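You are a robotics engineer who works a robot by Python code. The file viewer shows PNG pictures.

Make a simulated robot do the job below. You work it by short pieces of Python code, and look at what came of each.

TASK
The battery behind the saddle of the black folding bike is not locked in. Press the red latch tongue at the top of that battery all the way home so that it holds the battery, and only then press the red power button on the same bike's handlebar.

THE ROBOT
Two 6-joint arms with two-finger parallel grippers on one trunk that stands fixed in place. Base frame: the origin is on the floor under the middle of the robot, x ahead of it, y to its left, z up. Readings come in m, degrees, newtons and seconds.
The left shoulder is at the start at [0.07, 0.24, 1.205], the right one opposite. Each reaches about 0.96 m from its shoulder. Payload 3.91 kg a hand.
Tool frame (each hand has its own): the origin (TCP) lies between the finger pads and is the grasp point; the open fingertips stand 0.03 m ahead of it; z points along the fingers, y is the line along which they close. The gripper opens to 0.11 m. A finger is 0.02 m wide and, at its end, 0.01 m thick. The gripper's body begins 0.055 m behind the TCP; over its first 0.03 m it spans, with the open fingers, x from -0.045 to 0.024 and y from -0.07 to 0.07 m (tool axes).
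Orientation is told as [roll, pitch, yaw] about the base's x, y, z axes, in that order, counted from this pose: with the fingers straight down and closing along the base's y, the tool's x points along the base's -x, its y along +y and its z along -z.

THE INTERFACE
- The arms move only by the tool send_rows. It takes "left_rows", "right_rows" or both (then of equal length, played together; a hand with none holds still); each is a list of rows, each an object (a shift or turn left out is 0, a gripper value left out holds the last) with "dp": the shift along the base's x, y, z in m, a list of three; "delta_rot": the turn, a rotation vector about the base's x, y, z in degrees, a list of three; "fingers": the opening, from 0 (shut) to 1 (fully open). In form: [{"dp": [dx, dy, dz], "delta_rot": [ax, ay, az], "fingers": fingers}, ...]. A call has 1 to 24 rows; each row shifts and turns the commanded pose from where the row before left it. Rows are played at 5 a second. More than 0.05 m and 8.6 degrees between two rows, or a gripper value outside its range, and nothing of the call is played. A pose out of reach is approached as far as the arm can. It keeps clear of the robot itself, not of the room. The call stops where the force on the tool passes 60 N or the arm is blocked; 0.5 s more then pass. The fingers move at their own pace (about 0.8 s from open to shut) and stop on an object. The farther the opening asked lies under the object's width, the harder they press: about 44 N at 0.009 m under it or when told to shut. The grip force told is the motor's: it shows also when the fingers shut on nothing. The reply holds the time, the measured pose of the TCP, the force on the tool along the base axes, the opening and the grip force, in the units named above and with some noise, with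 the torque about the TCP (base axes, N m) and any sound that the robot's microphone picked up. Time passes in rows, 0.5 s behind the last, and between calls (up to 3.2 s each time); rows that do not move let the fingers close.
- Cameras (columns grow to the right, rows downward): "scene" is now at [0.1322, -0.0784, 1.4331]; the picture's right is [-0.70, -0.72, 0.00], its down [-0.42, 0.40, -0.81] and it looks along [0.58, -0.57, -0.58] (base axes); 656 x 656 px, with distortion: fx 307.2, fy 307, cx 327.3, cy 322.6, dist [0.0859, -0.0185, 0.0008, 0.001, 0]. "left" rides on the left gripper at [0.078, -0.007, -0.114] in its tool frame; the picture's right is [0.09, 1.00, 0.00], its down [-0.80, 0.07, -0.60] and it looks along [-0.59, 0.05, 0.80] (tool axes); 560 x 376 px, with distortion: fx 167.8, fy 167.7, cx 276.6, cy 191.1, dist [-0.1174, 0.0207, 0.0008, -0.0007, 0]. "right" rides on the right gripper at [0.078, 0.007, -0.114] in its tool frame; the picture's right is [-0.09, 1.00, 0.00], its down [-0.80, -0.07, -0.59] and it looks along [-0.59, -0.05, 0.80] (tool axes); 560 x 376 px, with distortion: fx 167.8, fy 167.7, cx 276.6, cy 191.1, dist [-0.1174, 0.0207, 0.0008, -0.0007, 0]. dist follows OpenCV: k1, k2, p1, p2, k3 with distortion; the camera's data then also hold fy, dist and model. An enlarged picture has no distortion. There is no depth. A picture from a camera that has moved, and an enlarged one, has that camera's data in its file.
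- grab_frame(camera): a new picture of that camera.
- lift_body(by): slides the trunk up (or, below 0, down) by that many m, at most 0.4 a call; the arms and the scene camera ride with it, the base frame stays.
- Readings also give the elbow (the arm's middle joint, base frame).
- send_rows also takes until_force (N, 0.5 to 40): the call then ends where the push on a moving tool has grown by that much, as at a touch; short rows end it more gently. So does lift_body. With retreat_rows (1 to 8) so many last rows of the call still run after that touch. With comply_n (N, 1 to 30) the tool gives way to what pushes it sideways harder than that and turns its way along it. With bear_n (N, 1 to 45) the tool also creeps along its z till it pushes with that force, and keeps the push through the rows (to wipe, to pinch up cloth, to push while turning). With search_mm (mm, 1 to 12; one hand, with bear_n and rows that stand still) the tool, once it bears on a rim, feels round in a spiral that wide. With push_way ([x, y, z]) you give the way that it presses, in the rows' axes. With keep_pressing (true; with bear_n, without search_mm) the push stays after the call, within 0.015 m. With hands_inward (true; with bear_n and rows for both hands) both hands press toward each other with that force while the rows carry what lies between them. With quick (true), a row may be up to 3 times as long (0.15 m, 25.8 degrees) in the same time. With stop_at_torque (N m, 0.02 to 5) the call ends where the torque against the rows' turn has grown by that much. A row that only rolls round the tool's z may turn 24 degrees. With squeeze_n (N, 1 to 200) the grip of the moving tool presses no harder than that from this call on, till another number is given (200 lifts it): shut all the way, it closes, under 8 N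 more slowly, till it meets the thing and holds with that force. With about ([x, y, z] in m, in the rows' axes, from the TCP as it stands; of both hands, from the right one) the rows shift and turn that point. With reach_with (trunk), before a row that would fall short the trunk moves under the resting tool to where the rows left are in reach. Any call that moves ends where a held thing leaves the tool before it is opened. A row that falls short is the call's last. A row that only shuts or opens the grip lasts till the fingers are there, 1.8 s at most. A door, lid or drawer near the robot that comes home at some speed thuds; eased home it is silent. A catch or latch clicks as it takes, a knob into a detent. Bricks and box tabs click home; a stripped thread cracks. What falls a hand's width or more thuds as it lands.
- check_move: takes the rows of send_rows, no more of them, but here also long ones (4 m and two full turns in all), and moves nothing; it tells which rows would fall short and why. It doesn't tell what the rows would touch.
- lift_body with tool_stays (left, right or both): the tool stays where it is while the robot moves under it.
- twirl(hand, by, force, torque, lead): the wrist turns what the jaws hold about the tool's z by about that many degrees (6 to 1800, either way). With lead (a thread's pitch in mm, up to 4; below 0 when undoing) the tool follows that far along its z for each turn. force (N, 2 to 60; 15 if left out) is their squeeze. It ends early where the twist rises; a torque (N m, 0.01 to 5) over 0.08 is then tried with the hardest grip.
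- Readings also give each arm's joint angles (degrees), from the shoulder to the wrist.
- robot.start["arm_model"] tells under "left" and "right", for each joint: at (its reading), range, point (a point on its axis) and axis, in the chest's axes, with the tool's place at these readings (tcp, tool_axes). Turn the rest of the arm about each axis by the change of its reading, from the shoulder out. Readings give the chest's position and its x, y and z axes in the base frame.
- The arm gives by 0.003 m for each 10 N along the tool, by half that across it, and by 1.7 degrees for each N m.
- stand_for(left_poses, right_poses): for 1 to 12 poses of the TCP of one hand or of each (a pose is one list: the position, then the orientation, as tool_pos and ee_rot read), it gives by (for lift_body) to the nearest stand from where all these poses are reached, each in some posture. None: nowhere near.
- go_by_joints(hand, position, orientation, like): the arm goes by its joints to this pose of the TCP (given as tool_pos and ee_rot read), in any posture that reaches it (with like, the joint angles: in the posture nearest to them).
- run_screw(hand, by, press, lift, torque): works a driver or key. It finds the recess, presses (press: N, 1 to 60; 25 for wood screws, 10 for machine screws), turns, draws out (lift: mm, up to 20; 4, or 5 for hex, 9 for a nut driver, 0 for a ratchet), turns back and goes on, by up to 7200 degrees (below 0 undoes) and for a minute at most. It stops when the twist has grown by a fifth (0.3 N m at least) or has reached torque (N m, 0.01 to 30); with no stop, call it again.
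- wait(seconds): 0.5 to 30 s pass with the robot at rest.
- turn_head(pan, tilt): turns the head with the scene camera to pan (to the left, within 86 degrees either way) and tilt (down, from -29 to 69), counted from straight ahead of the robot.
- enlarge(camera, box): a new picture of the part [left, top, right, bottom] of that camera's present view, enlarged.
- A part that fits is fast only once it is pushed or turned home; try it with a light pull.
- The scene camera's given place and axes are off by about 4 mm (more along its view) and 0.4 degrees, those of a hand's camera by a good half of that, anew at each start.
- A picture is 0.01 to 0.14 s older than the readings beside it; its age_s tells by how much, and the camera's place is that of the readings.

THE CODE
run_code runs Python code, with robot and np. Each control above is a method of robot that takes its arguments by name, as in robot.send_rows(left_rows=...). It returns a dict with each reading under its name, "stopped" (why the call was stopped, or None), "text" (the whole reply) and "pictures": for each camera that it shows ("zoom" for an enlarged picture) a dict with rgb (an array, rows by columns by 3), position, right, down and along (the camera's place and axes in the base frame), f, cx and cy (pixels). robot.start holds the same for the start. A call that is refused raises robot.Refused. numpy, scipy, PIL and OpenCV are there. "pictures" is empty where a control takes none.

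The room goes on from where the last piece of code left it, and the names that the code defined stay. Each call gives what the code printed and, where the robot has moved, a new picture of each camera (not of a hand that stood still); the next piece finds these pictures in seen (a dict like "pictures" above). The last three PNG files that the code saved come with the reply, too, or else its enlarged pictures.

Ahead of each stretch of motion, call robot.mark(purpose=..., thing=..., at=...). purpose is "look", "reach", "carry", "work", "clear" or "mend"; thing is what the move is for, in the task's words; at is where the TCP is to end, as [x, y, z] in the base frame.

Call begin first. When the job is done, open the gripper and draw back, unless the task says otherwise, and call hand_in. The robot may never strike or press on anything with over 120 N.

Request:
begin()

```text
The code runs in /workdir/runs/start0.
time: 0.0
left_tool_pos: [0.4533, 0.3721, 1.153]
left_ee_rot: [0.2, -0.4, -0.3]
left_contact_force: [-0.6, 0.6, -0.1]
left_ft_torque: [0.03, 0.02, -0.01]
left_opening: 0.1096
left_gripper_force: 0.1
left_joint angles: [-9.0, 142.5, 0.0, 120.8, 134.7, -56.5, 21.4]
left_elbow: [0.1418, 0.488, 1.5248]
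right_tool_pos: [0.2827, -0.4193, 1.2931]
right_ee_rot: [0.1, 0.2, -0.1]
right_contact_force: [0.1, 0.2, -0.5]
right_ft_torque: [0.03, 0.0, -0.01]
right_opening: 0.1099
right_gripper_force: 0.1
right_joint angles: [33.7, 128.2, 0.0, 127.1, -42.0, 97.3, -151.3]
right_elbow: [-0.0533, -0.5634, 1.4267]
trunk travel left (down, up): [-0.7, 0.24]
chest position: [0.0154, -0.0137, 1.2067]
chest axes: [[0.9999, 0.0002, -0.0124], [0.0, 0.9999, 0.011], [0.0124, -0.011, 0.9999]]
head pan, tilt: [-44.2, 34.6]
at 0 s; pictures: scene, right, left
```

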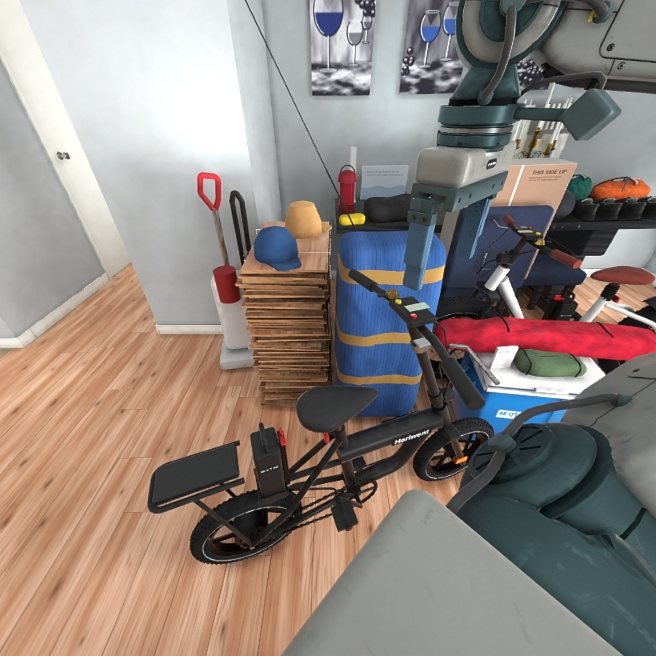

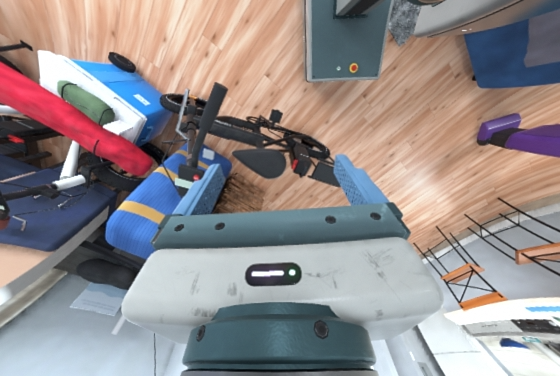

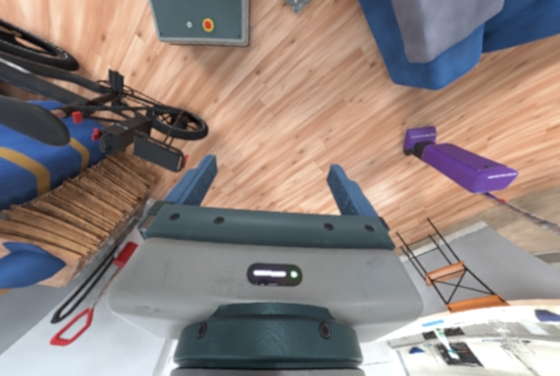

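```python
from PIL import Image
print(robot.start.keys())
for k,v in robot.start['pictures'].items():
    print(k,{a:b for a,b in v.items() if a!='rgb'})
print(robot.start['arm_model'])
z1=robot.enlarge(camera='scene',box=[230,400,340,510])
z2=robot.enlarge(camera='scene',box=[350,255,460,365])
z3=robot.enlarge(camera='left',box=[60,90,154,184])
print({a:b for a,b in z1['pictures']['zoom'].items() if a!='rgb'}, z1['pictures']['zoom']['rgb'].shape)
```

```text
dict_keys(['stopped', 'text', 'time', 'left_tool_pos', 'left_ee_rot', 'left_contact_force', 'left_ft_torque', 'left_opening', 'left_gripper_force', 'left_joint angles', 'left_elbow', 'right_tool_pos', 'right_ee_rot', 'right_contact_force', 'right_ft_torque', 'right_opening', 'right_gripper_force', 'right_joint angles', 'right_elbow', 'trunk travel left (down, up)', 'chest position', 'chest axes', 'head pan, tilt', 'pictures', 'arm_model'])
scene {'position': array([ 0.1322, -0.0784,  1.4331]), 'right': array([-0.6972, -0.7169,  0.0008]), 'down': array([-0.4167,  0.4045, -0.8141]), 'along': array([ 0.5833, -0.5679, -0.5808]), 'f': 307.2, 'cx': 327.3, 'cy': 322.6, 'fy': 307.0, 'dist': array([ 0.0859, -0.0185,  0.0008,  0.001 ,  0.    ]), 'model': 'radial', 'age_s': 0.022}
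right {'position': array([ 0.206 , -0.412 ,  1.4073]), 'right': array([0.0918, 0.9957, 0.0019]), 'down': array([ 0.8018, -0.0751,  0.5927]), 'along': array([ 0.5904, -0.0529, -0.8054]), 'f': 167.8, 'cx': 276.6, 'cy': 191.1, 'fy': 167.7, 'dist': array([-0.1174,  0.0207,  0.0008, -0.0007,  0.    ]), 'model': 'radial', 'age_s': 0.013}
left {'position': array([0.3754, 0.367 , 1.2662]), 'right': array([-0.0838,  0.9965,  0.0022]), 'down': array([0.7982, 0.0657, 0.5988]), 'along': array([ 0.5965,  0.0519, -0.8009]), 'f': 167.8, 'cx': 276.6, 'cy': 191.1, 'fy': 167.7, 'dist': array([-0.1174,  0.0207,  0.0008, -0.0007,  0.    ]), 'model': 'radial', 'age_s': 0.045}
{'left': {'at': [-8.99, 142.54, 0.0, 120.77, 134.67, -56.49, 21.38], 'range': [[-66.0, 170.0], [-23.0, 147.0], [0.0, 0.0], [2.0, 144.0], [-164.0, 164.0], [-115.0, 115.0], [-172.0, 172.0]], 'point': [[0.055, 0.1791, -0.0024], [0.055, 0.2533, -0.0032], [0.0691, 0.3291, 0.0926], [0.1217, 0.5061, 0.3133], [0.225, 0.4802, 0.265], [0.4188, 0.4026, 0.1372], [0.4205, 0.4015, 0.0822]], 'axis': [[-0.0001, -0.9999, 0.011], [0.9896, -0.0017, -0.1439], [0.0, 0.0, 0.0], [-0.0874, 0.7872, -0.6105], [-0.7917, 0.317, 0.5221], [-0.3685, -0.9296, 0.0057], [-0.0309, 0.0184, 0.9994]], 'slides': [False, False, False, False, False, False, False], 'tcp': [0.4247, 0.3991, -0.0527], 'tool_axes': [[-0.9995, 0.0039, -0.0309], [0.0045, 0.9998, -0.0183], [0.0309, -0.0184, -0.9994]]}, 'right': {'at': [33.68, 128.2, 0.0, 127.13, -42.02, 97.29, -151.33], 'range': [[-66.0, 170.0], [-23.0, 147.0], [0.0, 0.0], [2.0, 144.0], [-164.0, 164.0], [-115.0, 115.0], [-172.0, 172.0]], 'point': [[0.055, -0.1525, 0.0013], [0.055, -0.2267, 0.0021], [0.012, -0.3226, 0.0659], [-0.0718, -0.5464, 0.2262], [0.0327, -0.504, 0.2571], [0.2454, -0.3875, 0.2906], [0.2466, -0.3886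, 0.2356]], 'axis': [[-0.0001, -0.9999, 0.011], [-0.8252, -0.0061, -0.5648], [0.0, 0.0, 0.0], [-0.4438, 0.6256, 0.6416], [0.8688, 0.4758, 0.137], [-0.4766, 0.8786, -0.0286], [0.0227, -0.0202, -0.9995]], 'slides': [False, False, False, False, False, False, False], 'tcp': [0.2497, -0.3913, 0.1007], 'tool_axes': [[-0.9997, 0.003, -0.0228], [0.0034, 0.9998, -0.0201], [0.0227, -0.0202, -0.9995]]}}
{'position': array([ 0.1322, -0.0784,  1.4331]), 'right': array([-0.6972, -0.7169,  0.0008]), 'down': array([-0.4167,  0.4045, -0.8141]), 'along': array([ 0.5833, -0.5679, -0.5808]), 'f': 1853.9, 'cx': 579.6, 'cy': -452.2, 'age_s': 0.022} (656, 656, 3)
at 0 s; pictures: 002_zoom.png, 003_zoom.png, 004_zoom.png
```

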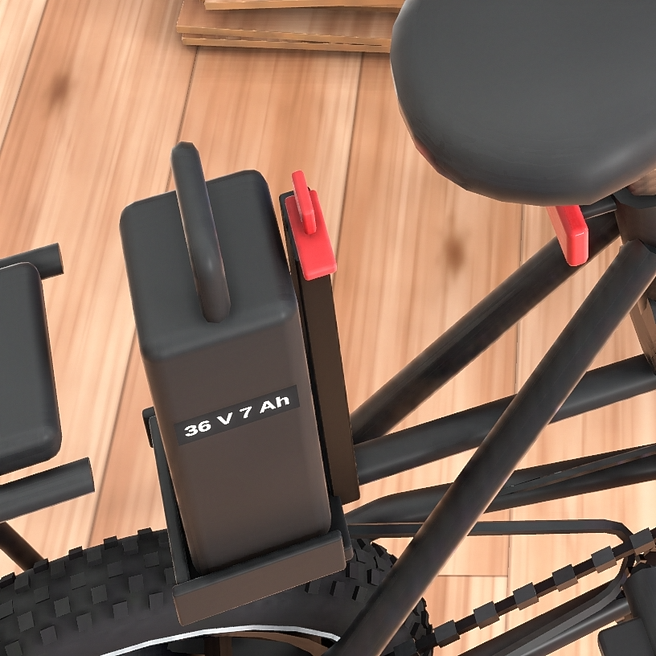

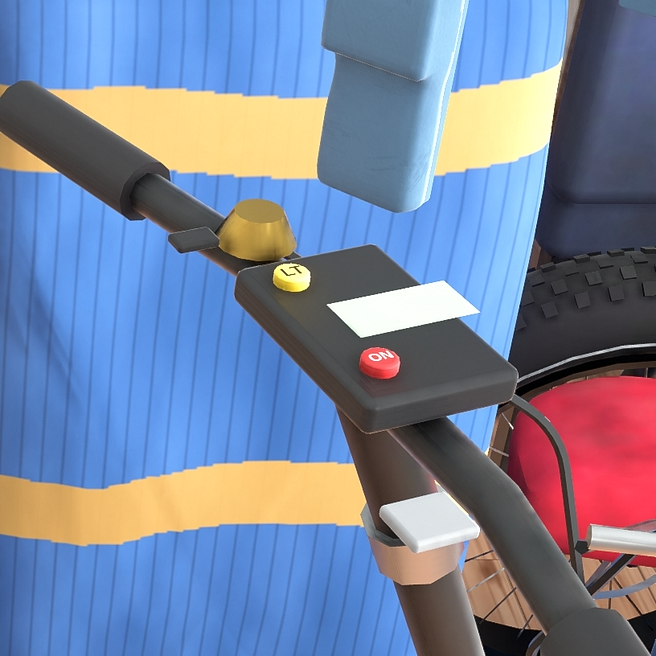

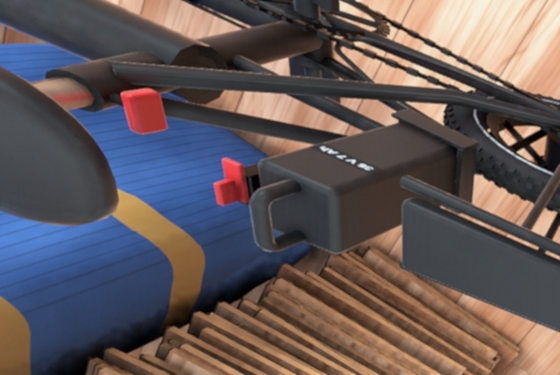

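```python
Z={}
Z['s1']=z1['pictures']['zoom'];Z['s2']=z2['pictures']['zoom'];Z['l1']=z3['pictures']['zoom']
def zoom(name,cam,box):
    r=robot.enlarge(camera=cam,box=box)
    Z[name]=r['pictures']['zoom']
    return Z[name]
zoom('s3','scene',[262,418,302,458])
zoom('l2','left',[85,122,121,146])
zoom('r1','right',[272,145,326,181])
for k in ['s3','l2','r1']:
    print({a:b for a,b in Z[k].items() if a!='rgb'}, Z[k]['rgb'].shape)
```

```text
{'position': array([ 0.1322, -0.0784,  1.4331]), 'right': array([-0.6972, -0.7169,  0.0008]), 'down': array([-0.4167,  0.4045, -0.8141]), 'along': array([ 0.5833, -0.5679, -0.5808]), 'f': 5088.4, 'cx': 1069.5, 'cy': -1556.3, 'age_s': 0.022} (656, 656, 3)
{'position': array([0.3754, 0.367 , 1.2662]), 'right': array([-0.0838,  0.9965,  0.0022]), 'down': array([0.7982, 0.0657, 0.5988]), 'along': array([ 0.5965,  0.0519, -0.8009]), 'f': 1827.9, 'cx': 2458.5, 'cy': 910.1, 'age_s': 0.045} (375, 560, 3)
{'position': array([ 0.206 , -0.412 ,  1.4073]), 'right': array([0.0918, 0.9957, 0.0019]), 'down': array([ 0.8018, -0.0751,  0.5927]), 'along': array([ 0.5904, -0.0529, -0.8054]), 'f': 1701.5, 'cx': 47.5, 'cy': 477.6, 'age_s': 0.013} (375, 560, 3)
at 0 s; pictures: 005_zoom.png, 006_zoom.png, 007_zoom.png
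```

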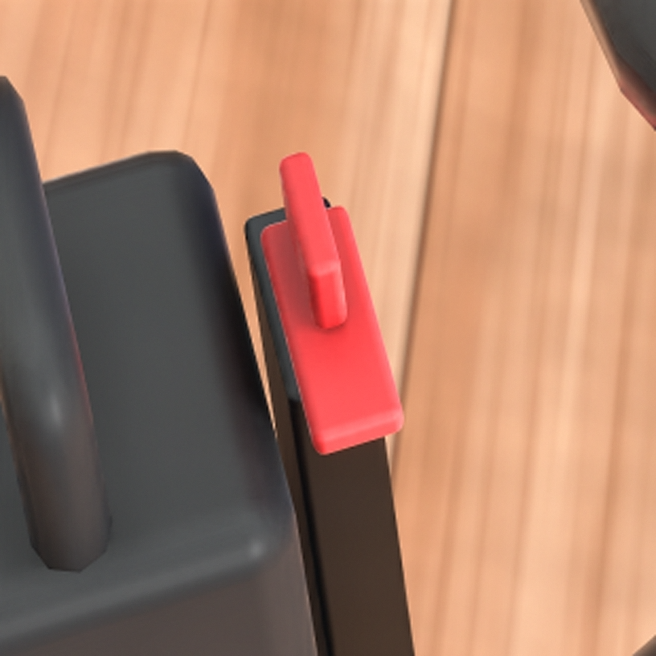

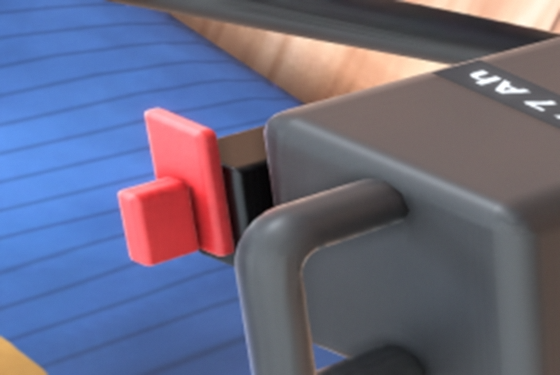

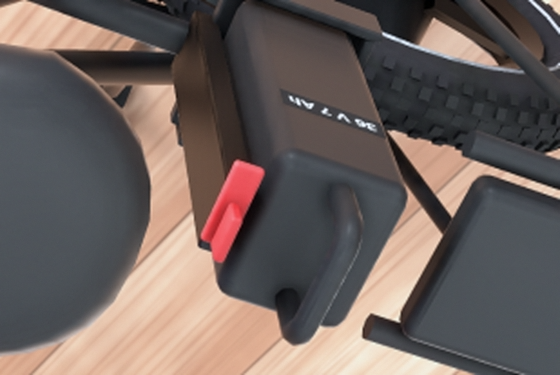

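```python
import cv2
np.set_printoptions(precision=4,suppress=True)
def ray(P,u,v):
    if 'dist' in P and P.get('dist') is not None:
        K=np.array([[P['f'],0,P['cx']],[0,P.get('fy',P['f']),P['cy']],[0,0,1]])
        xy=cv2.undistortPointsIter(np.array([[[u,v]]],float),K,np.array(P['dist']),None,None,(3,100,1e-9))[0,0]
    else:
        xy=[(u-P['cx'])/P['f'],(v-P['cy'])/P['f']]
    d=xy[0]*P['right']+xy[1]*P['down']+P['along']
    return np.array(P['position']),d/np.linalg.norm(d)
def tri(obs):
    A=np.zeros((3,3));b=np.zeros(3);R=[]
    for k,u,v in obs:
        o,d=ray(Z[k] if isinstance(k,str) else k,u,v);M=np.eye(3)-np.outer(d,d);A+=M;b+=M@o;R.append((o,M))
    p=np.linalg.solve(A,b)
    return p,[round(float(np.linalg.norm(M@(p-o))*1000),1) for o,M in R]
def proj(P,p):
    if isinstance(P,str):P=Z[P]
    q=np.array(p)-P['position'];x=q@P['right']/(q@P['along']);y=q@P['down']/(q@P['along'])
    if P.get('dist') is not None:
        k1,k2,p1,p2,k3=P['dist'];r=x*x+y*y;s=1+k1*r+k2*r*r
        x,y=x*s+2*p1*x*y+p2*(r+2*x*x),y*s+p1*(r+2*y*y)+2*p2*x*y
    return np.array([P['cx']+P['f']*x,P['cy']+P.get('fy',P['f'])*y])
def onz(k,u,v,z):
    o,d=ray(Z[k] if isinstance(k,str) else k,u,v);return o+d*(z-o[2])/d[2]
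print('tongue tip front top',tri([('s3',402,412),('l2',146,110),('r1',236,160)]))
print('tongue tip rear top',tri([('s3',317,436),('l2',212,130),('r1',264,169)]))
print('fin top near',tri([('s3',325,266),('l2',127,192),('r1',236,215)]))
print('fin top far',tri([('s3',294,157),('l2',140,263),('r1',218,260)]))
print('plate far rear',tri([('s3',262,229),('l2',224,257)]))
print('battery near front',tri([('s3',265,548),('l2',272,125)]))
print('battery near rear',tri([('s1',152,352),('l2',520,222),('r1',400,190)]))
print('handle foot near',tri([('s3',72,545),('l2',395,198),('r1',343,195)]))
zoom('r2','right',[165,150,219,186])
zoom('r3','right',[150,70,350,204])
zoom('s4','scene',[395,300,435,340])
```

```text
tongue tip front top (array([ 0.5811, -0.3541,  0.6471]), [2.8, 1.4, 1.6])
tongue tip rear top (array([ 0.5877, -0.3406,  0.6451]), [3.9, 2.6, 1.7])
fin top near (array([ 0.602 , -0.356 ,  0.6647]), [2.9, 1.5, 1.5])
fin top far (array([ 0.6246, -0.3657,  0.6653]), [2.1, 1.2, 1.2])
plate far rear (array([ 0.63  , -0.3624,  0.6433]), [1.3, 1.3])
battery near front (array([ 0.5859, -0.3284,  0.6347]), [0.2, 0.2])
battery near rear (array([ 0.6137, -0.2708,  0.631 ]), [3.0, 1.4, 1.8])
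handle foot near (array([ 0.607 , -0.3011,  0.6383]), [2.9, 2.0, 2.3])
at 0 s; pictures: 008_zoom.png, 009_zoom.png, 010_zoom.png
```

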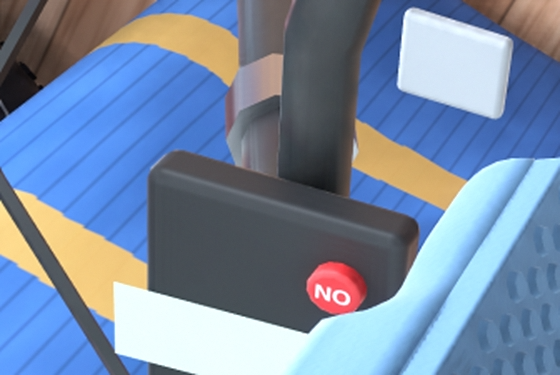

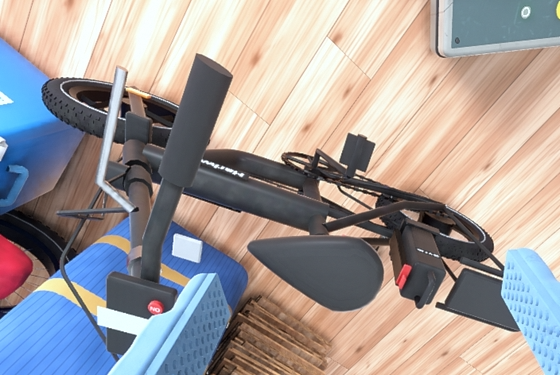

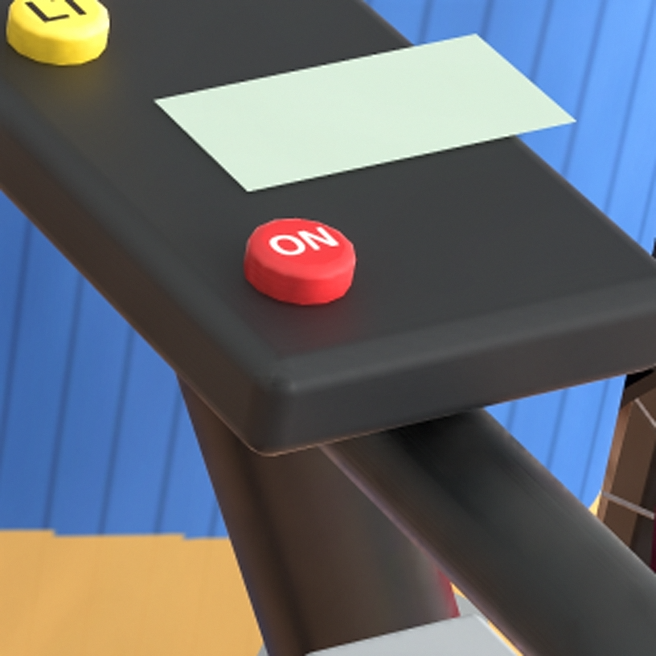

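```python
print('ON',tri([('s4',301,250),('r2',333,293)]))
print('console near rear corner',tri([('s4',272,378),('r2',410,240)]))
print('console near front corner',tri([('s2',514,370),('r2',155,175)]))
print('disp corner',tri([('s4',576,121),('r2',114,282)]))
print('white lever',tri([('s2',428,517),('r2',453,62)]))
zoom('s5','scene',[280,300,500,520])
zoom('l3','left',[0,60,210,201])
zoom('r4','right',[283,156,307,172])
```

```text
ON (array([ 0.4314, -0.6621,  1.011 ]), [1.2, 1.2])
console near rear corner (array([ 0.4175, -0.6343,  1.0085]), [1.4, 1.4])
console near front corner (array([ 0.391 , -0.6997,  1.0073]), [1.6, 1.6])
disp corner (array([ 0.4234, -0.7272,  1.0083]), [1.4, 1.4])
white lever (array([ 0.3725, -0.6116,  0.9904]), [2.0, 2.0])
at 0 s; pictures: 011_zoom.png, 012_zoom.png, 013_zoom.png
```

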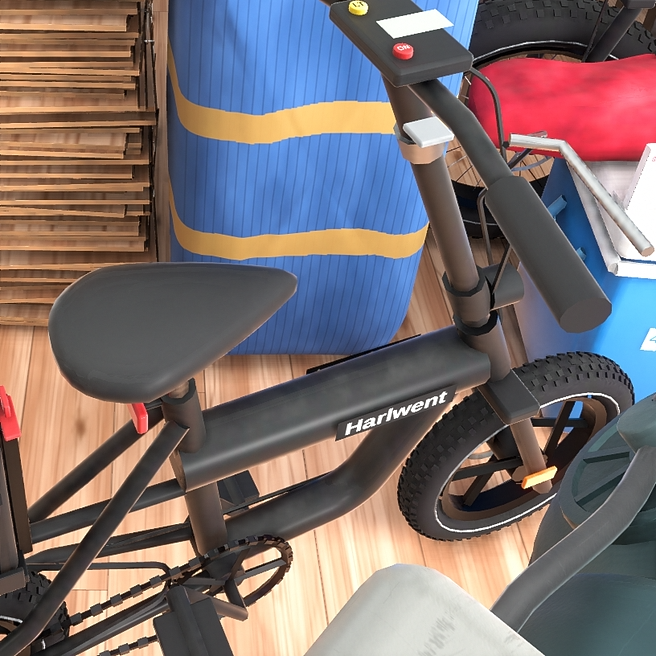

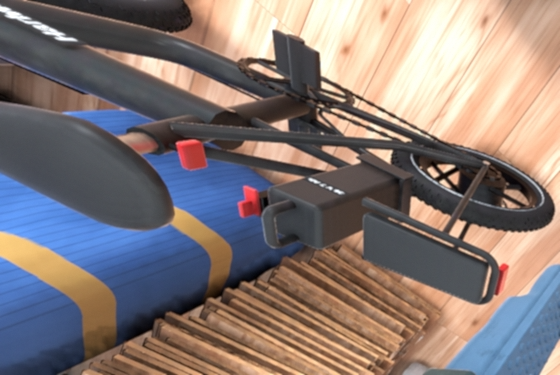

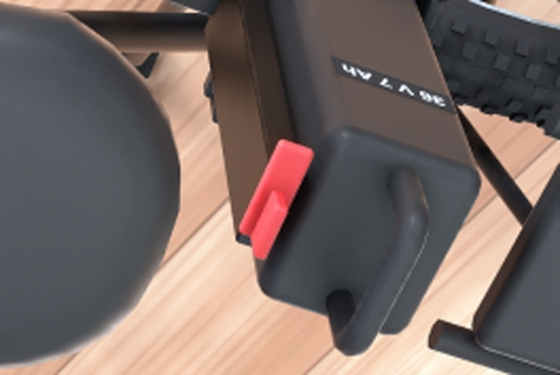

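```python
print('saddle nose',tri([('s5',297,280),('r3',248,246)]))
print('saddle rear',tri([('s5',50,322),('r3',383,285),('l3',172,205)]))
print('seat lever',tri([('s1',577,232),('l1',145,92)]))
print('handle top near',tri([('s1',205,250),('l2',268,235),('r1',350,230)]))
print('handle top far',tri([('s1',184,152),('l1',264,243),('r1',298,332)]))
for z in [0.78,0.80,0.82,0.84]:
    print(z)
    print(' s',np.array([onz('s5',u,v,z)[:2] for u,v in [(48,330),(58,295),(90,272),(150,262),(297,280),(62,372),(90,397),(140,403)]]).T)
    print(' r',np.array([onz('r3',u,v,z)[:2] for u,v in [(384,272),(378,295),(360,309),(340,311),(248,246),(375,250),(355,238)]]).T)
    print(' l',np.array([onz('l3',u,v,z)[:2] for u,v in [(175,212),(160,228),(130,226),(165,182),(140,155)]]).T)
print('post top', onz('s3',246,222,0.636),onz('s3',293,400,0.636), onz('s3',326,203,0.636))
print('post top near rear', tri([('s3',293,400),('l2',232,170)]))
```

```text
saddle nose (array([ 0.4808, -0.6304,  0.7263]), [0.0, 0.0])
saddle rear (array([ 0.5969, -0.4064,  0.7178]), [21.4, 13.1, 10.1])
seat lever (array([ 0.5453, -0.4825,  0.5731]), [6.6, 6.6])
handle top near (array([ 0.6072, -0.3032,  0.6805]), [4.5, 2.7, 2.1])
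handle top far (array([ 0.6594, -0.3278,  0.6814]), [2.5, 2.6, 0.9])
0.78
 s [[ 0.5692  0.5933  0.5937  0.5639  0.4543  0.5277  0.4935  0.4614]
 [-0.3886 -0.4199 -0.4588 -0.5073 -0.5884 -0.3693 -0.3701 -0.3952]]
 r [[ 0.5256  0.5689  0.5945  0.5953  0.4591  0.4849  0.4616]
 [-0.3976 -0.4105 -0.4443 -0.4803 -0.6132 -0.41   -0.4403]]
 l [[ 0.5769  0.6008  0.6012  0.5392  0.5097]
 [-0.3066 -0.3425 -0.3798 -0.2906 -0.2962]]
0.8
 s [[ 0.5558  0.5791  0.5796  0.5507  0.4445  0.5156  0.4825  0.4513]
 [-0.3791 -0.4095 -0.4472 -0.4942 -0.5728 -0.3604 -0.3611 -0.3855]]
 r [[ 0.5154  0.5573  0.5821  0.5829  0.451   0.476   0.4535]
 [-0.3981 -0.4106 -0.4433 -0.4781 -0.6067 -0.41   -0.4394]]
 l [[ 0.5686  0.5915  0.5919  0.5325  0.5042]
 [-0.2789 -0.3134 -0.3491 -0.2635 -0.2689]]
0.82
 s [[ 0.5425  0.565   0.5655  0.5375  0.4346  0.5035  0.4714  0.4412]
 [-0.3696 -0.399  -0.4355 -0.481  -0.5572 -0.3515 -0.3522 -0.3758]]
 r [[ 0.5052  0.5457  0.5697  0.5705  0.443   0.4671  0.4453]
 [-0.3986 -0.4106 -0.4422 -0.4759 -0.6003 -0.4101 -0.4385]]
 l [[ 0.5603  0.5822  0.5826  0.5258  0.4987]
 [-0.2512 -0.2842 -0.3183 -0.2365 -0.2416]]
0.84
 s [[ 0.5291  0.5509  0.5513  0.5243  0.4248  0.4913  0.4603  0.4311]
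 [-0.3601 -0.3886 -0.4239 -0.4679 -0.5416 -0.3426 -0.3433 -0.3661]]
 r [[ 0.4951  0.5342  0.5573  0.5581  0.4349  0.4582  0.4372]
 [-0.399  -0.4107 -0.4412 -0.4737 -0.5939 -0.4102 -0.4376]]
 l [[ 0.5521  0.573   0.5733  0.519   0.4931]
 [-0.2235 -0.255  -0.2876 -0.2094 -0.2144]]
post top [ 0.6392 -0.3644  0.636 ] [ 0.6043 -0.3486  0.636 ] [ 0.6323 -0.3772  0.636 ]
post top near rear (array([ 0.6018, -0.3473,  0.6383]), [1.1, 1.1])
at 0 s; pictures: none, as the robot has not moved
```

```python
def topdown(k,z,x0,x1,y0,y1,res):
    P=Z[k] if isinstance(k,str) else k
    xs=np.arange(x1,x0,-res);ys=np.arange(y1,y0,-res)
    X,Y=np.meshgrid(xs,ys,indexing='ij')
    Q=np.stack([X,Y,np.full_like(X,z)],-1)-P['position']
    x=Q@P['right']/(Q@P['along']);y=Q@P['down']/(Q@P['along'])
    if P.get('dist') is not None:
        k1,k2,p1,p2,k3=P['dist'];r=x*x+y*y;s=1+k1*r+k2*r*r
        x,y=x*s+2*p1*x*y+p2*(r+2*x*x),y*s+p1*(r+2*y*y)+2*p2*x*y
    im=cv2.remap(np.ascontiguousarray(P['rgb']).astype(np.uint8),(P['cx']+P['f']*x).astype(np.float32),(P['cy']+P.get('fy',P['f'])*y).astype(np.float32),cv2.INTER_LINEAR)
    return im
def grid(im,x0,x1,y0,y1,res,step):
    im=im.copy()
    for x in np.arange(np.ceil(x0/step)*step,x1,step):
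        r=int(round((x1-x)/res));cv2.line(im,(0,r),(im.shape[1],r),(0,255,0),1);cv2.putText(im,'%.2f'%x,(2,r-2),0,0.35,(255,255,0),1)
    for y in np.arange(np.ceil(y0/step)*step,y1,step):
        c=int(round((y1-y)/res));cv2.line(im,(c,0),(c,im.shape[0]),(0,255,0),1);cv2.putText(im,'%.2f'%y,(c+2,10),0,0.35,(255,255,0),1)
    return im
zoom('s6','scene',[240,370,390,520]);zoom('r5','right',[220,125,340,205])
B=(0.42,0.72,-0.66,-0.24,0.001)
rows=[np.hstack([grid(topdown(k,z,*B),*B,0.05) for k in ['s6','r5','l3']]) for z in [0.72,0.645]]
Image.fromarray(np.vstack(rows)).save('td.png')
```

```text
at 0 s; pictures: td.png
```

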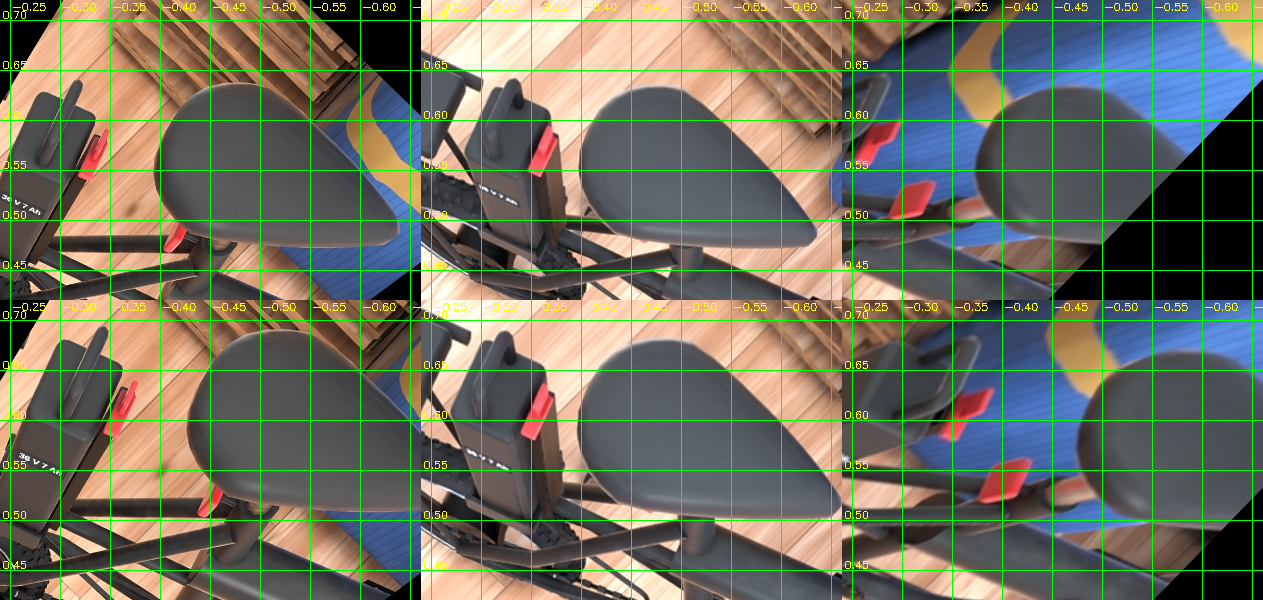

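```python
zoom('sg','scene',[390,90,630,330])
zoom('s7','scene',[290,365,385,460])
zoom('l4','left',[0,85,105,155])
```

```text
at 0 s; pictures: 016_zoom.png, 017_zoom.png, 018_zoom.png
```

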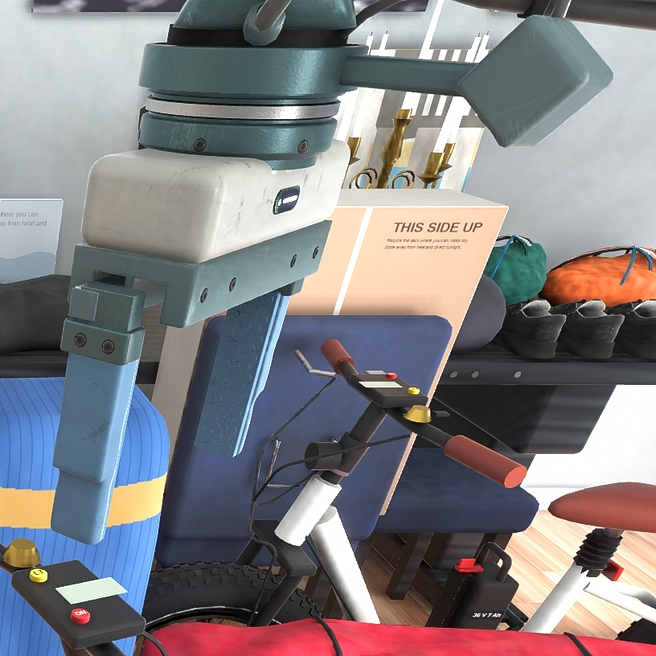

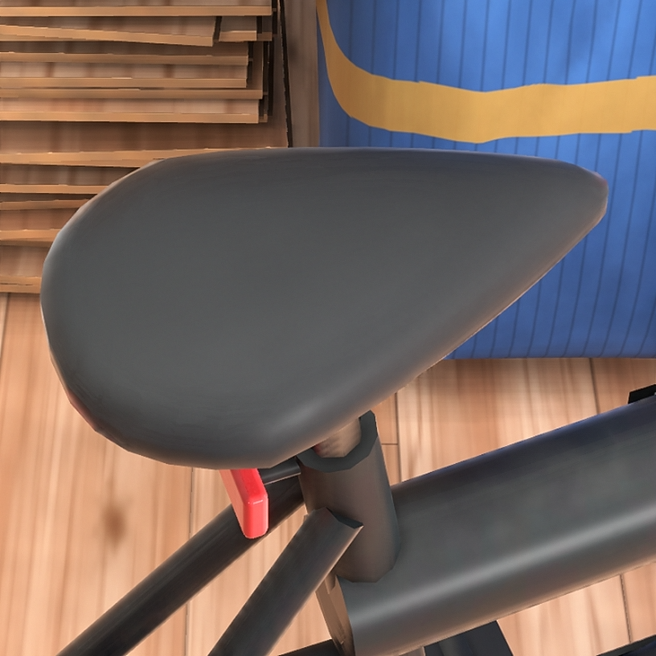

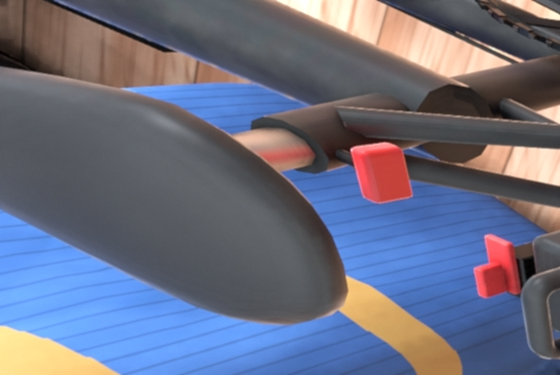

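```python
o,d=ray(Z['sg'],468,568)
c=proj(robot.start['pictures']['scene'],o+d*2);print(c)
zoom('w1','scene',[int(c[0]-16),int(c[1]-14),int(c[0]+20),int(c[1]+22)])
from scipy.optimize import least_squares
sil={'s7':[(165,157),(130,175),(85,205),(55,240),(42,280),(47,340),(70,400),(100,433),(150,458),(210,468),(260,467)],
'l4':[(130,91),(180,110),(240,143),(290,182),(325,225),(345,270),(345,298),(325,315),(290,323),(250,321),(200,309)],
'r1':[(20,44),(70,65),(110,105),(140,155),(150,200),(145,245),(120,295),(70,335),(20,350)]}
fw=np.array([-0.40,-0.916,0]);fw/=np.linalg.norm(fw);rt=np.array([fw[1],-fw[0],0]);print(rt)
def res(p):
    Rm=np.array([fw,rt,[0,0,1]]);out=[]
    for k,pts in sil.items():
        for u,v in pts:
            o,d=ray(Z[k],u,v);o2=Rm@(o-p[:3])/p[3:6];d2=Rm@d/p[3:6];d2/=np.linalg.norm(d2)
            out.append((np.linalg.norm(o2-d2*(o2@d2))-1)*50)
    return out
r=least_squares(res,[0.56,-0.48,0.72,0.075,0.08,0.025]);print(r.x,np.round(r.fun,1))
```

```text
[558.2998 298.1866]
[-0.9164  0.4002  0.    ]
[ 0.5596 -0.4797  0.7114  0.0826  0.0781  0.0369] [ 1.   0.1  0.6  0.9 -0.2 -2.2 -1.  -0.2 -0.4 -0.9 -0.5 -0.5 -0.   0.5
  0.6 -0.4 -0.1  1.2  0.5 -0.3 -0.8 -1.3  0.5  1.1 -0.   0.1  0.4  0.6
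  0.8  0.3 -0.9]
at 0 s; pictures: 019_zoom.png
```

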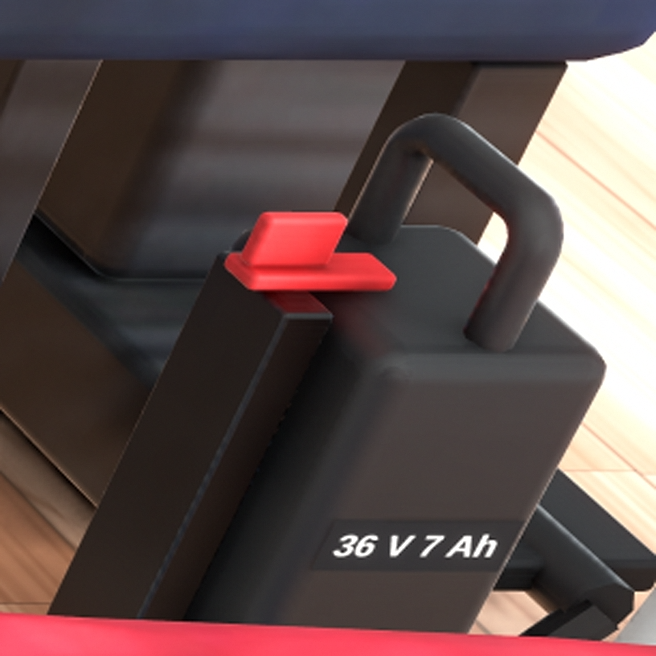

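```python
from scipy.spatial.transform import Rotation as Rot
print('grip end',tri([('s5',586,308),('r3',213,66)]))
print('grip inner',tri([('s5',505,192),('r3',177,180)]))
print('brake end',tri([('s5',650,253),('r3',121,69)]))
R0=np.diag([-1.,1,-1])
def Rtool(rpy): return Rot.from_euler('xyz',rpy,degrees=True).as_matrix()@R0
def rpy_of(R): return Rot.from_matrix(R@R0.T).as_euler('xyz',degrees=True)
AM=robot.start['arm_model']
def fk(hand,q,chest=None,axes=None):
    m=AM[hand];chest=np.array(robot.start['chest position']) if chest is None else chest
    C=np.array(robot.start['chest axes']).T if axes is None else np.array(axes).T
    R=np.eye(3);t=np.zeros(3);pts=[]
    for i in range(7):
        a=np.array(m['axis'][i]);p=np.array(m['point'][i]);pts.append(R@p+t)
        if np.linalg.norm(a)>0:
            Ri=Rot.from_rotvec(a/np.linalg.norm(a)*np.radians(q[i]-m['at'][i])).as_matrix()
            t=t+R@(p-Ri@p);R=R@Ri
    tcp=R@np.array(m['tcp'])+t;Rt=R@np.array(m['tool_axes']).T
    return chest+C@tcp,C@Rt,np.array([chest+C@p for p in pts])
q0=np.array(robot.start['right_joint angles'])
print(fk('right',q0))
def ik(hand,p,R,q):
    idx=[0,1,3,4,5,6]
    def f(x):
        qq=np.zeros(7);qq[idx]=x;a,b,_=fk(hand,qq)
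        return np.r_[(a-p)*10,Rot.from_matrix(b@R.T).as_rotvec()]
    r=least_squares(f,np.array(q)[idx]);qq=np.zeros(7);qq[idx]=r.x;return qq,r.cost
bk=-fw;up=np.array([0,0,1.])
def Rlean(deg):
    # x to the rear, fingers down, body leaning to the rear by deg
    z=-(up*np.cos(np.radians(deg))+bk*np.sin(np.radians(deg)));x=bk*np.cos(np.radians(deg))-up*np.sin(np.radians(deg))
    return np.array([x,np.cross(z,x),z]).T
PV=np.array([0.617,-0.363,0.64])
Rp=Rlean(15);print(rpy_of(Rp))
tip=PV+rt*0.03-bk*0.022
p1=tip-0.03*Rp[:,2];p0=np.array(robot.start['right_tool_pos']);Rs=Rtool(robot.start['right_ee_rot'])
rv=Rot.from_matrix(Rp@Rs.T).as_rotvec()
q=q0
for s in np.linspace(0,1,11):
    q,c=ik('right',p0+(p1-p0)*s,Rot.from_rotvec(rv*s).as_matrix()@Rs,q)
    pts=fk('right',q)[2];print(round(s,1),np.round(q),'%.1e'%c,'elbow',pts[3],'wrist',pts[5])
```

```text
grip end (array([ 0.2152, -0.5357,  0.9865]), [1.1, 1.1])
grip inner (array([ 0.3035, -0.6016,  0.9807]), [0.3, 0.3])
brake end (array([ 0.2091, -0.6182,  0.9788]), [0.0, 0.0])
(array([ 0.2663, -0.4061,  1.3002]), array([[-0.9999,  0.004 ,  0.0107],
       [ 0.0039,  0.9999, -0.0088],
       [-0.0107, -0.0087, -0.9999]]), array([[ 0.0704, -0.1662,  1.2056],
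       [ 0.0704, -0.2404,  1.2056],
       [ 0.0282, -0.337 ,  1.2689],
       [-0.0537, -0.5625,  1.4277],
       [ 0.0512, -0.5205,  1.4579],
       [ 0.2643, -0.4044,  1.4902],
       [ 0.2649, -0.4049,  1.4352]]))
[   0.    -15.   -113.59]
0.0 [  31.  125.    0.  125.  -45.   98. -152.] 3.5e-19 elbow [-0.0353 -0.5754  1.418 ] wrist [ 0.2834 -0.4197  1.4831]
0.1 [  25.  119.    0.  130.  -54.   92. -134.] 1.7e-14 elbow [ 0.0045 -0.5979  1.3963] wrist [ 0.3107 -0.409   1.4206]
0.2 [  14.  118.    0.  133.  -63.   83. -120.] 2.6e-20 elbow [ 0.0442 -0.6009  1.4001] wrist [ 0.3391 -0.3978  1.3579]
0.3 [  -2.  124.    0.  133.  -70.   68. -105.] 1.4e-21 elbow [ 0.0983 -0.5791  1.4358] wrist [ 0.3686 -0.3864  1.2951]
0.4 [-19. 134.   0. 131. -75.  51. -90.] 8.3e-27 elbow [ 0.1799 -0.5356  1.469 ] wrist [ 0.3993 -0.3751  1.2321]
0.5 [-34. 144.   0. 127. -78.  38. -73.] 6.5e-25 elbow [ 0.2715 -0.4813  1.4703] wrist [ 0.4311 -0.3639  1.169 ]
0.6 [-47. 153.   0. 120. -79.  28. -57.] 1.7e-23 elbow [ 0.3506 -0.4278  1.4398] wrist [ 0.464  -0.3533  1.1058]
0.7 [-58. 160.   0. 111. -75.  22. -45.] 9.9e-22 elbow [ 0.4088 -0.3822  1.3897] wrist [ 0.4978 -0.3433  1.0425]
0.8 [-69. 165.   0. 101. -64.  20. -41.] 4.4e-21 elbow [ 0.4472 -0.3465  1.3292] wrist [ 0.5325 -0.3342  0.9791]
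0.9 [-79. 169.   0.  88. -49.  21. -42.] 7.4e-25 elbow [ 0.4691 -0.3198  1.2625] wrist [ 0.5678 -0.326   0.9158]
1.0 [-89. 172.   0.  73. -35.  26. -42.] 3.6e-26 elbow [ 0.4761 -0.3005  1.1893] wrist [ 0.6035 -0.319   0.8525]
at 0 s; pictures: none, as the robot has not moved
```

```python
for sy in (1,-1):
    for sx in (1,-1):
        print(sy,sx,proj('sg',p0+Rs@np.array([0.01*sx,0.055*sy,0.03])),proj('sg',p0+Rs@np.array([0.01*sx,0.065*sy,0.03])))
pe=PV+rt*0.018+bk*0.025+up*0.03
poses=[list(p1)+list(rpy_of(Rp)),list(pe)+list(rpy_of(Rlean(0))),[0.4314,-0.6621,1.04,0,0,-90]]
print(robot.stand_for(right_poses=poses)['text'])
print(robot.check_move(right_rows=[{'dp':list(p1-p0),'delta_rot':list(np.degrees(rv))}])['text'])
for dz in (0.2,0.3,0.35,0.4):
    print(dz)
    for ps in poses:
        q,c=ik('right',np.array(ps[:3])+[-0.015,0.014,dz],Rtool(ps[3:]),[-20,130,0,110,-70,50,-60])
        pts=fk('right',q)[2]-[0,0,dz];print(np.round(q),'%.1e'%c,'elbow',pts[3],'wrist',pts[5])
```

```text
1 1 [109.9749 543.6729] [ 95.9636 552.5513]
1 -1 [ 66.7167 526.2811] [ 52.4722 534.5782]
-1 1 [238.1917 462.4274] [247.9154 456.2658]
-1 -1 [197.8073 449.9241] [207.8038 444.1014]
by: -0.1
right hand would fall short: row 1 (row 1: joint 2 at its end (1 is at the shoulder); short by 0.323 m and 53.0 degrees; another posture of the arm reaches the last pose; with reach_with the robot looks for a place from which the rows are in reach)
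0.2
[-62. 170.   0.  96. -39.  31. -40.] 1.2e-18 elbow [ 0.4361 -0.3083  1.1793] wrist [ 0.5885 -0.305   0.8525]
[ -61.  169.    0.   95. -194.  -24.  116.] 9.2e-24 elbow [ 0.4324 -0.3212  1.1816] wrist [ 0.5955 -0.3188  0.86  ]
[ 10. 112.   0.  89. -69. 100. -91.] 5.1e-26 elbow [ 0.0641 -0.6215  1.1579] wrist [ 0.4164 -0.6481  1.23  ]
0.3
[-49. 170.   0. 100. -34.  39. -45.] 7.7e-29 elbow [ 0.3897 -0.313   1.1532] wrist [ 0.5885 -0.305   0.8525]
[-49. 168.   0.  99. -15.  32. -63.] 5.8e-27 elbow [ 0.3862 -0.3262  1.1535] wrist [ 0.5955 -0.3189  0.86  ]
[   4.  126.    0.   78.  -55.  101. -100.] 2.2e-14 elbow [ 0.0736 -0.5707  1.1493] wrist [ 0.4164 -0.6481  1.23  ]
0.35
[-44. 170.   0. 101. -32.  44. -48.] 5.0e-17 elbow [ 0.3632 -0.3137  1.1338] wrist [ 0.5885 -0.305   0.8525]
[-43. 168.   0.  99. -15.  38. -63.] 5.2e-21 elbow [ 0.3603 -0.3268  1.1331] wrist [ 0.5955 -0.3189  0.86  ]
[   1.  132.    0.   70.  -50.  104. -105.] 6.5e-25 elbow [ 0.0856 -0.5446  1.1308] wrist [ 0.4164 -0.6481  1.23  ]
0.4
[-38. 170.   0. 101. -30.  50. -51.] 8.0e-25 elbow [ 0.3362 -0.3132  1.1099] wrist [ 0.5885 -0.305   0.8525]
[-38. 168.   0.  99. -14.  43. -64.] 4.6e-27 elbow [ 0.3342 -0.326   1.1083] wrist [ 0.5955 -0.3189  0.86  ]
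[  -3.  137.    0.   61.  -46.  108. -110.] 1.4e-15 elbow [ 0.1037 -0.5193  1.105 ] wrist [ 0.4164 -0.6481  1.23  ]
at 0 s; pictures: scene
```

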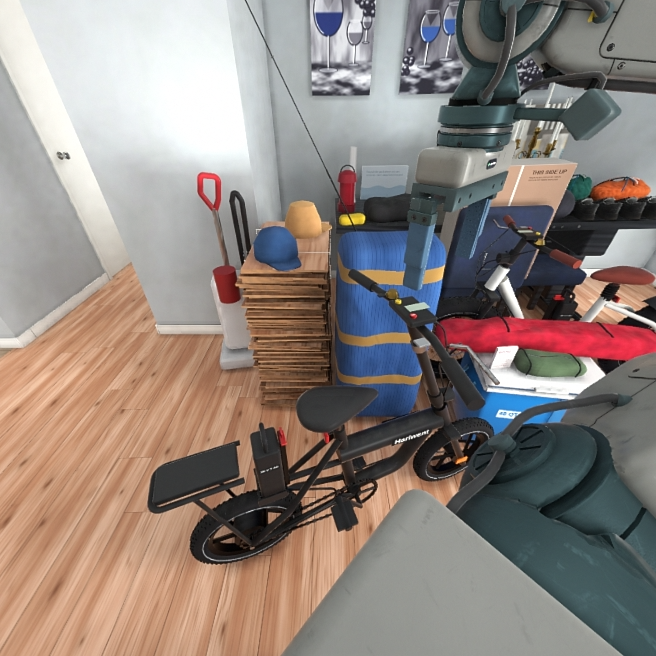

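```python
OFF=np.array([0.015,-0.0135,-0.004])
G0=np.array([0.2152,-0.5357,0.9865]);G1=np.array([0.3035,-0.6016,0.985]);HC=np.array([0.455,-0.69,0.99])
def mirror(p): return p-2*rt*((p-HC)@rt)
def seg(a,b,n=12): return np.linspace(a,b,n)
HB=np.vstack([seg(G0,G1),seg(G1,HC),seg(HC,mirror(G1)),seg(mirror(G1),mirror(G0)),seg([0.209,-0.618,0.979],[0.31,-0.66,0.98]),seg(HC,HC-[0,0,0.4])])
SD=seg([0.5596,-0.4797,0.72],[0.49,-0.62,0.72])
def links(q,dz):
    tcp,R,pts=fk('right',q);pts=pts+[0,0,dz]+OFF;tcp=tcp+[0,0,dz]+OFF
    return {'upper':np.vstack([seg(pts[1],pts[2],4),seg(pts[2],pts[3]),seg(pts[2],pts[1]+(pts[2]-pts[1])/np.linalg.norm(pts[2]-pts[1])*0.40)]),'fore':np.vstack([seg(pts[3],pts[4]),seg(pts[4],pts[5])]),'hand':seg(pts[5],tcp+0.03*R[:,2])},tcp,R
def clr(q,dz,O=HB):
    L,_,_=links(q,dz);return np.array([np.min(np.linalg.norm(v[:,None]-O[None],axis=-1)) for v in L.values()])
def ikw(p,R,dz,q): return ik('right',np.array(p)-OFF-[0,0,dz],R,q)
seeds=[[25,10,0,70,0,95,-60],[25,10,0,70,0,-95,-60],[25,10,0,70,-170,95,-60],[25,10,0,70,0,-95,110]]
for dz in (0.05,0,-0.1):
    for sd in seeds[1:3]:
        for ps in poses[:2]:
            q,c=ikw(ps[:3],Rtool(ps[3:]),dz,sd);print(dz,np.round(q),'%.0e'%c,clr(q,dz),clr(q,dz,SD),fk('right',q)[2][3]+[0,0,dz])
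for dz in (0.24,0.15,0.05):
    for sd in ([25,60,0,90,-120,95,-60],[25,60,0,90,60,-95,60]):
        ps=poses[2];q,c=ikw(ps[:3],Rtool(ps[3:]),dz,sd);print('btn',dz,np.round(q),'%.0e'%c,clr(q,dz),fk('right',q)[2][3]+[0,0,dz])
print(robot.stand_for(right_poses=poses[:2])['text'])
```

```text
0.05 [ 20.   7.   0.  69.  -8. -95. 111.] 1e-25 [0.2462 0.2603 0.343 ] [0.3944 0.2101 0.1276] [ 0.2291 -0.2883  0.8801]
0.05 [ 21.   8.   0.  68.   8. -90. 111.] 4e-23 [0.2378 0.2505 0.3895] [0.3862 0.2047 0.1554] [ 0.2361 -0.2981  0.8845]
0.05 [  20.    7.    0.   69. -188.   95.  -69.] 3e-14 [0.2462 0.2602 0.343 ] [0.3943 0.21   0.1276] [ 0.2291 -0.2884  0.8801]
0.05 [  21.    8.    0.   68. -172.   90.  -69.] 2e-18 [0.2378 0.2504 0.3895] [0.3862 0.2047 0.1554] [ 0.2362 -0.2982  0.8845]
0 [  20.    7.    0.   77.   -7. -103.  109.] 8e-26 [0.2508 0.2812 0.343 ] [0.3756 0.2058 0.1276] [ 0.229  -0.2927  0.8306]
0 [ 21.   9.   0.  76.   8. -98. 111.] 2e-23 [0.2428 0.2707 0.3895] [0.366  0.1993 0.1554] [ 0.2364 -0.3032  0.8355]
0 [  20.    7.    0.   77. -187.  103.  -71.] 3e-14 [0.2508 0.2811 0.343 ] [0.3755 0.2057 0.1276] [ 0.2291 -0.2927  0.8307]
0 [  21.    9.    0.   76. -172.   98.  -69.] 3e-20 [0.2427 0.2707 0.3895] [0.366  0.1992 0.1554] [ 0.2365 -0.3033  0.8355]
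-0.1 [  23.    9.    0.   89.   -7. -117.  107.] 1e-25 [0.2645 0.3368 0.343 ] [0.3404 0.193  0.1276] [ 0.2472 -0.3015  0.7402]
-0.1 [  24.   10.    0.   88.   10. -112.  113.] 5e-23 [0.2576 0.3259 0.3895] [0.3284 0.1845 0.1554] [ 0.2547 -0.3134  0.7462]
-0.1 [  23.    9.    0.   89. -187.  117.  -73.] 4e-22 [0.2645 0.3367 0.343 ] [0.3403 0.193  0.1276] [ 0.2472 -0.3016  0.7402]
-0.1 [  24.   10.    0.   88. -170.  112.  -67.] 4e-25 [0.2576 0.3259 0.3895] [0.3283 0.1845 0.1554] [ 0.2548 -0.3135  0.7462]
btn 0.24 [ -11.   71.    0.   90. -109.   79.  -90.] 1e-16 [0.352  0.2412 0.0243] [ 0.0645 -0.6276  1.3095]
btn 0.24 [-11.  71.   0.  90.  71. -79.  90.] 2e-22 [0.3521 0.2412 0.0243] [ 0.0644 -0.6276  1.3096]
btn 0.15 [-19.  90.   0.  93. -91.  75. -86.] 2e-03 [0.3805 0.24   0.0238] [ 0.0893 -0.6504  1.3492]
btn 0.15 [-19.  90.   0.  93.  89. -75.  94.] 2e-03 [0.3805 0.24   0.0238] [ 0.0893 -0.6504  1.3492]
btn 0.05 [ -4.  90.   0.  93. -90.  94. -86.] 1e-02 [0.29   0.2396 0.0249] [ 0.0904 -0.6504  1.2544]
btn 0.05 [ -4.  90.   0.  94.  90. -94.  94.] 1e-02 [0.29   0.2396 0.0249] [ 0.0904 -0.6504  1.2544]
by: -0.1
at 0 s; pictures: scene
```

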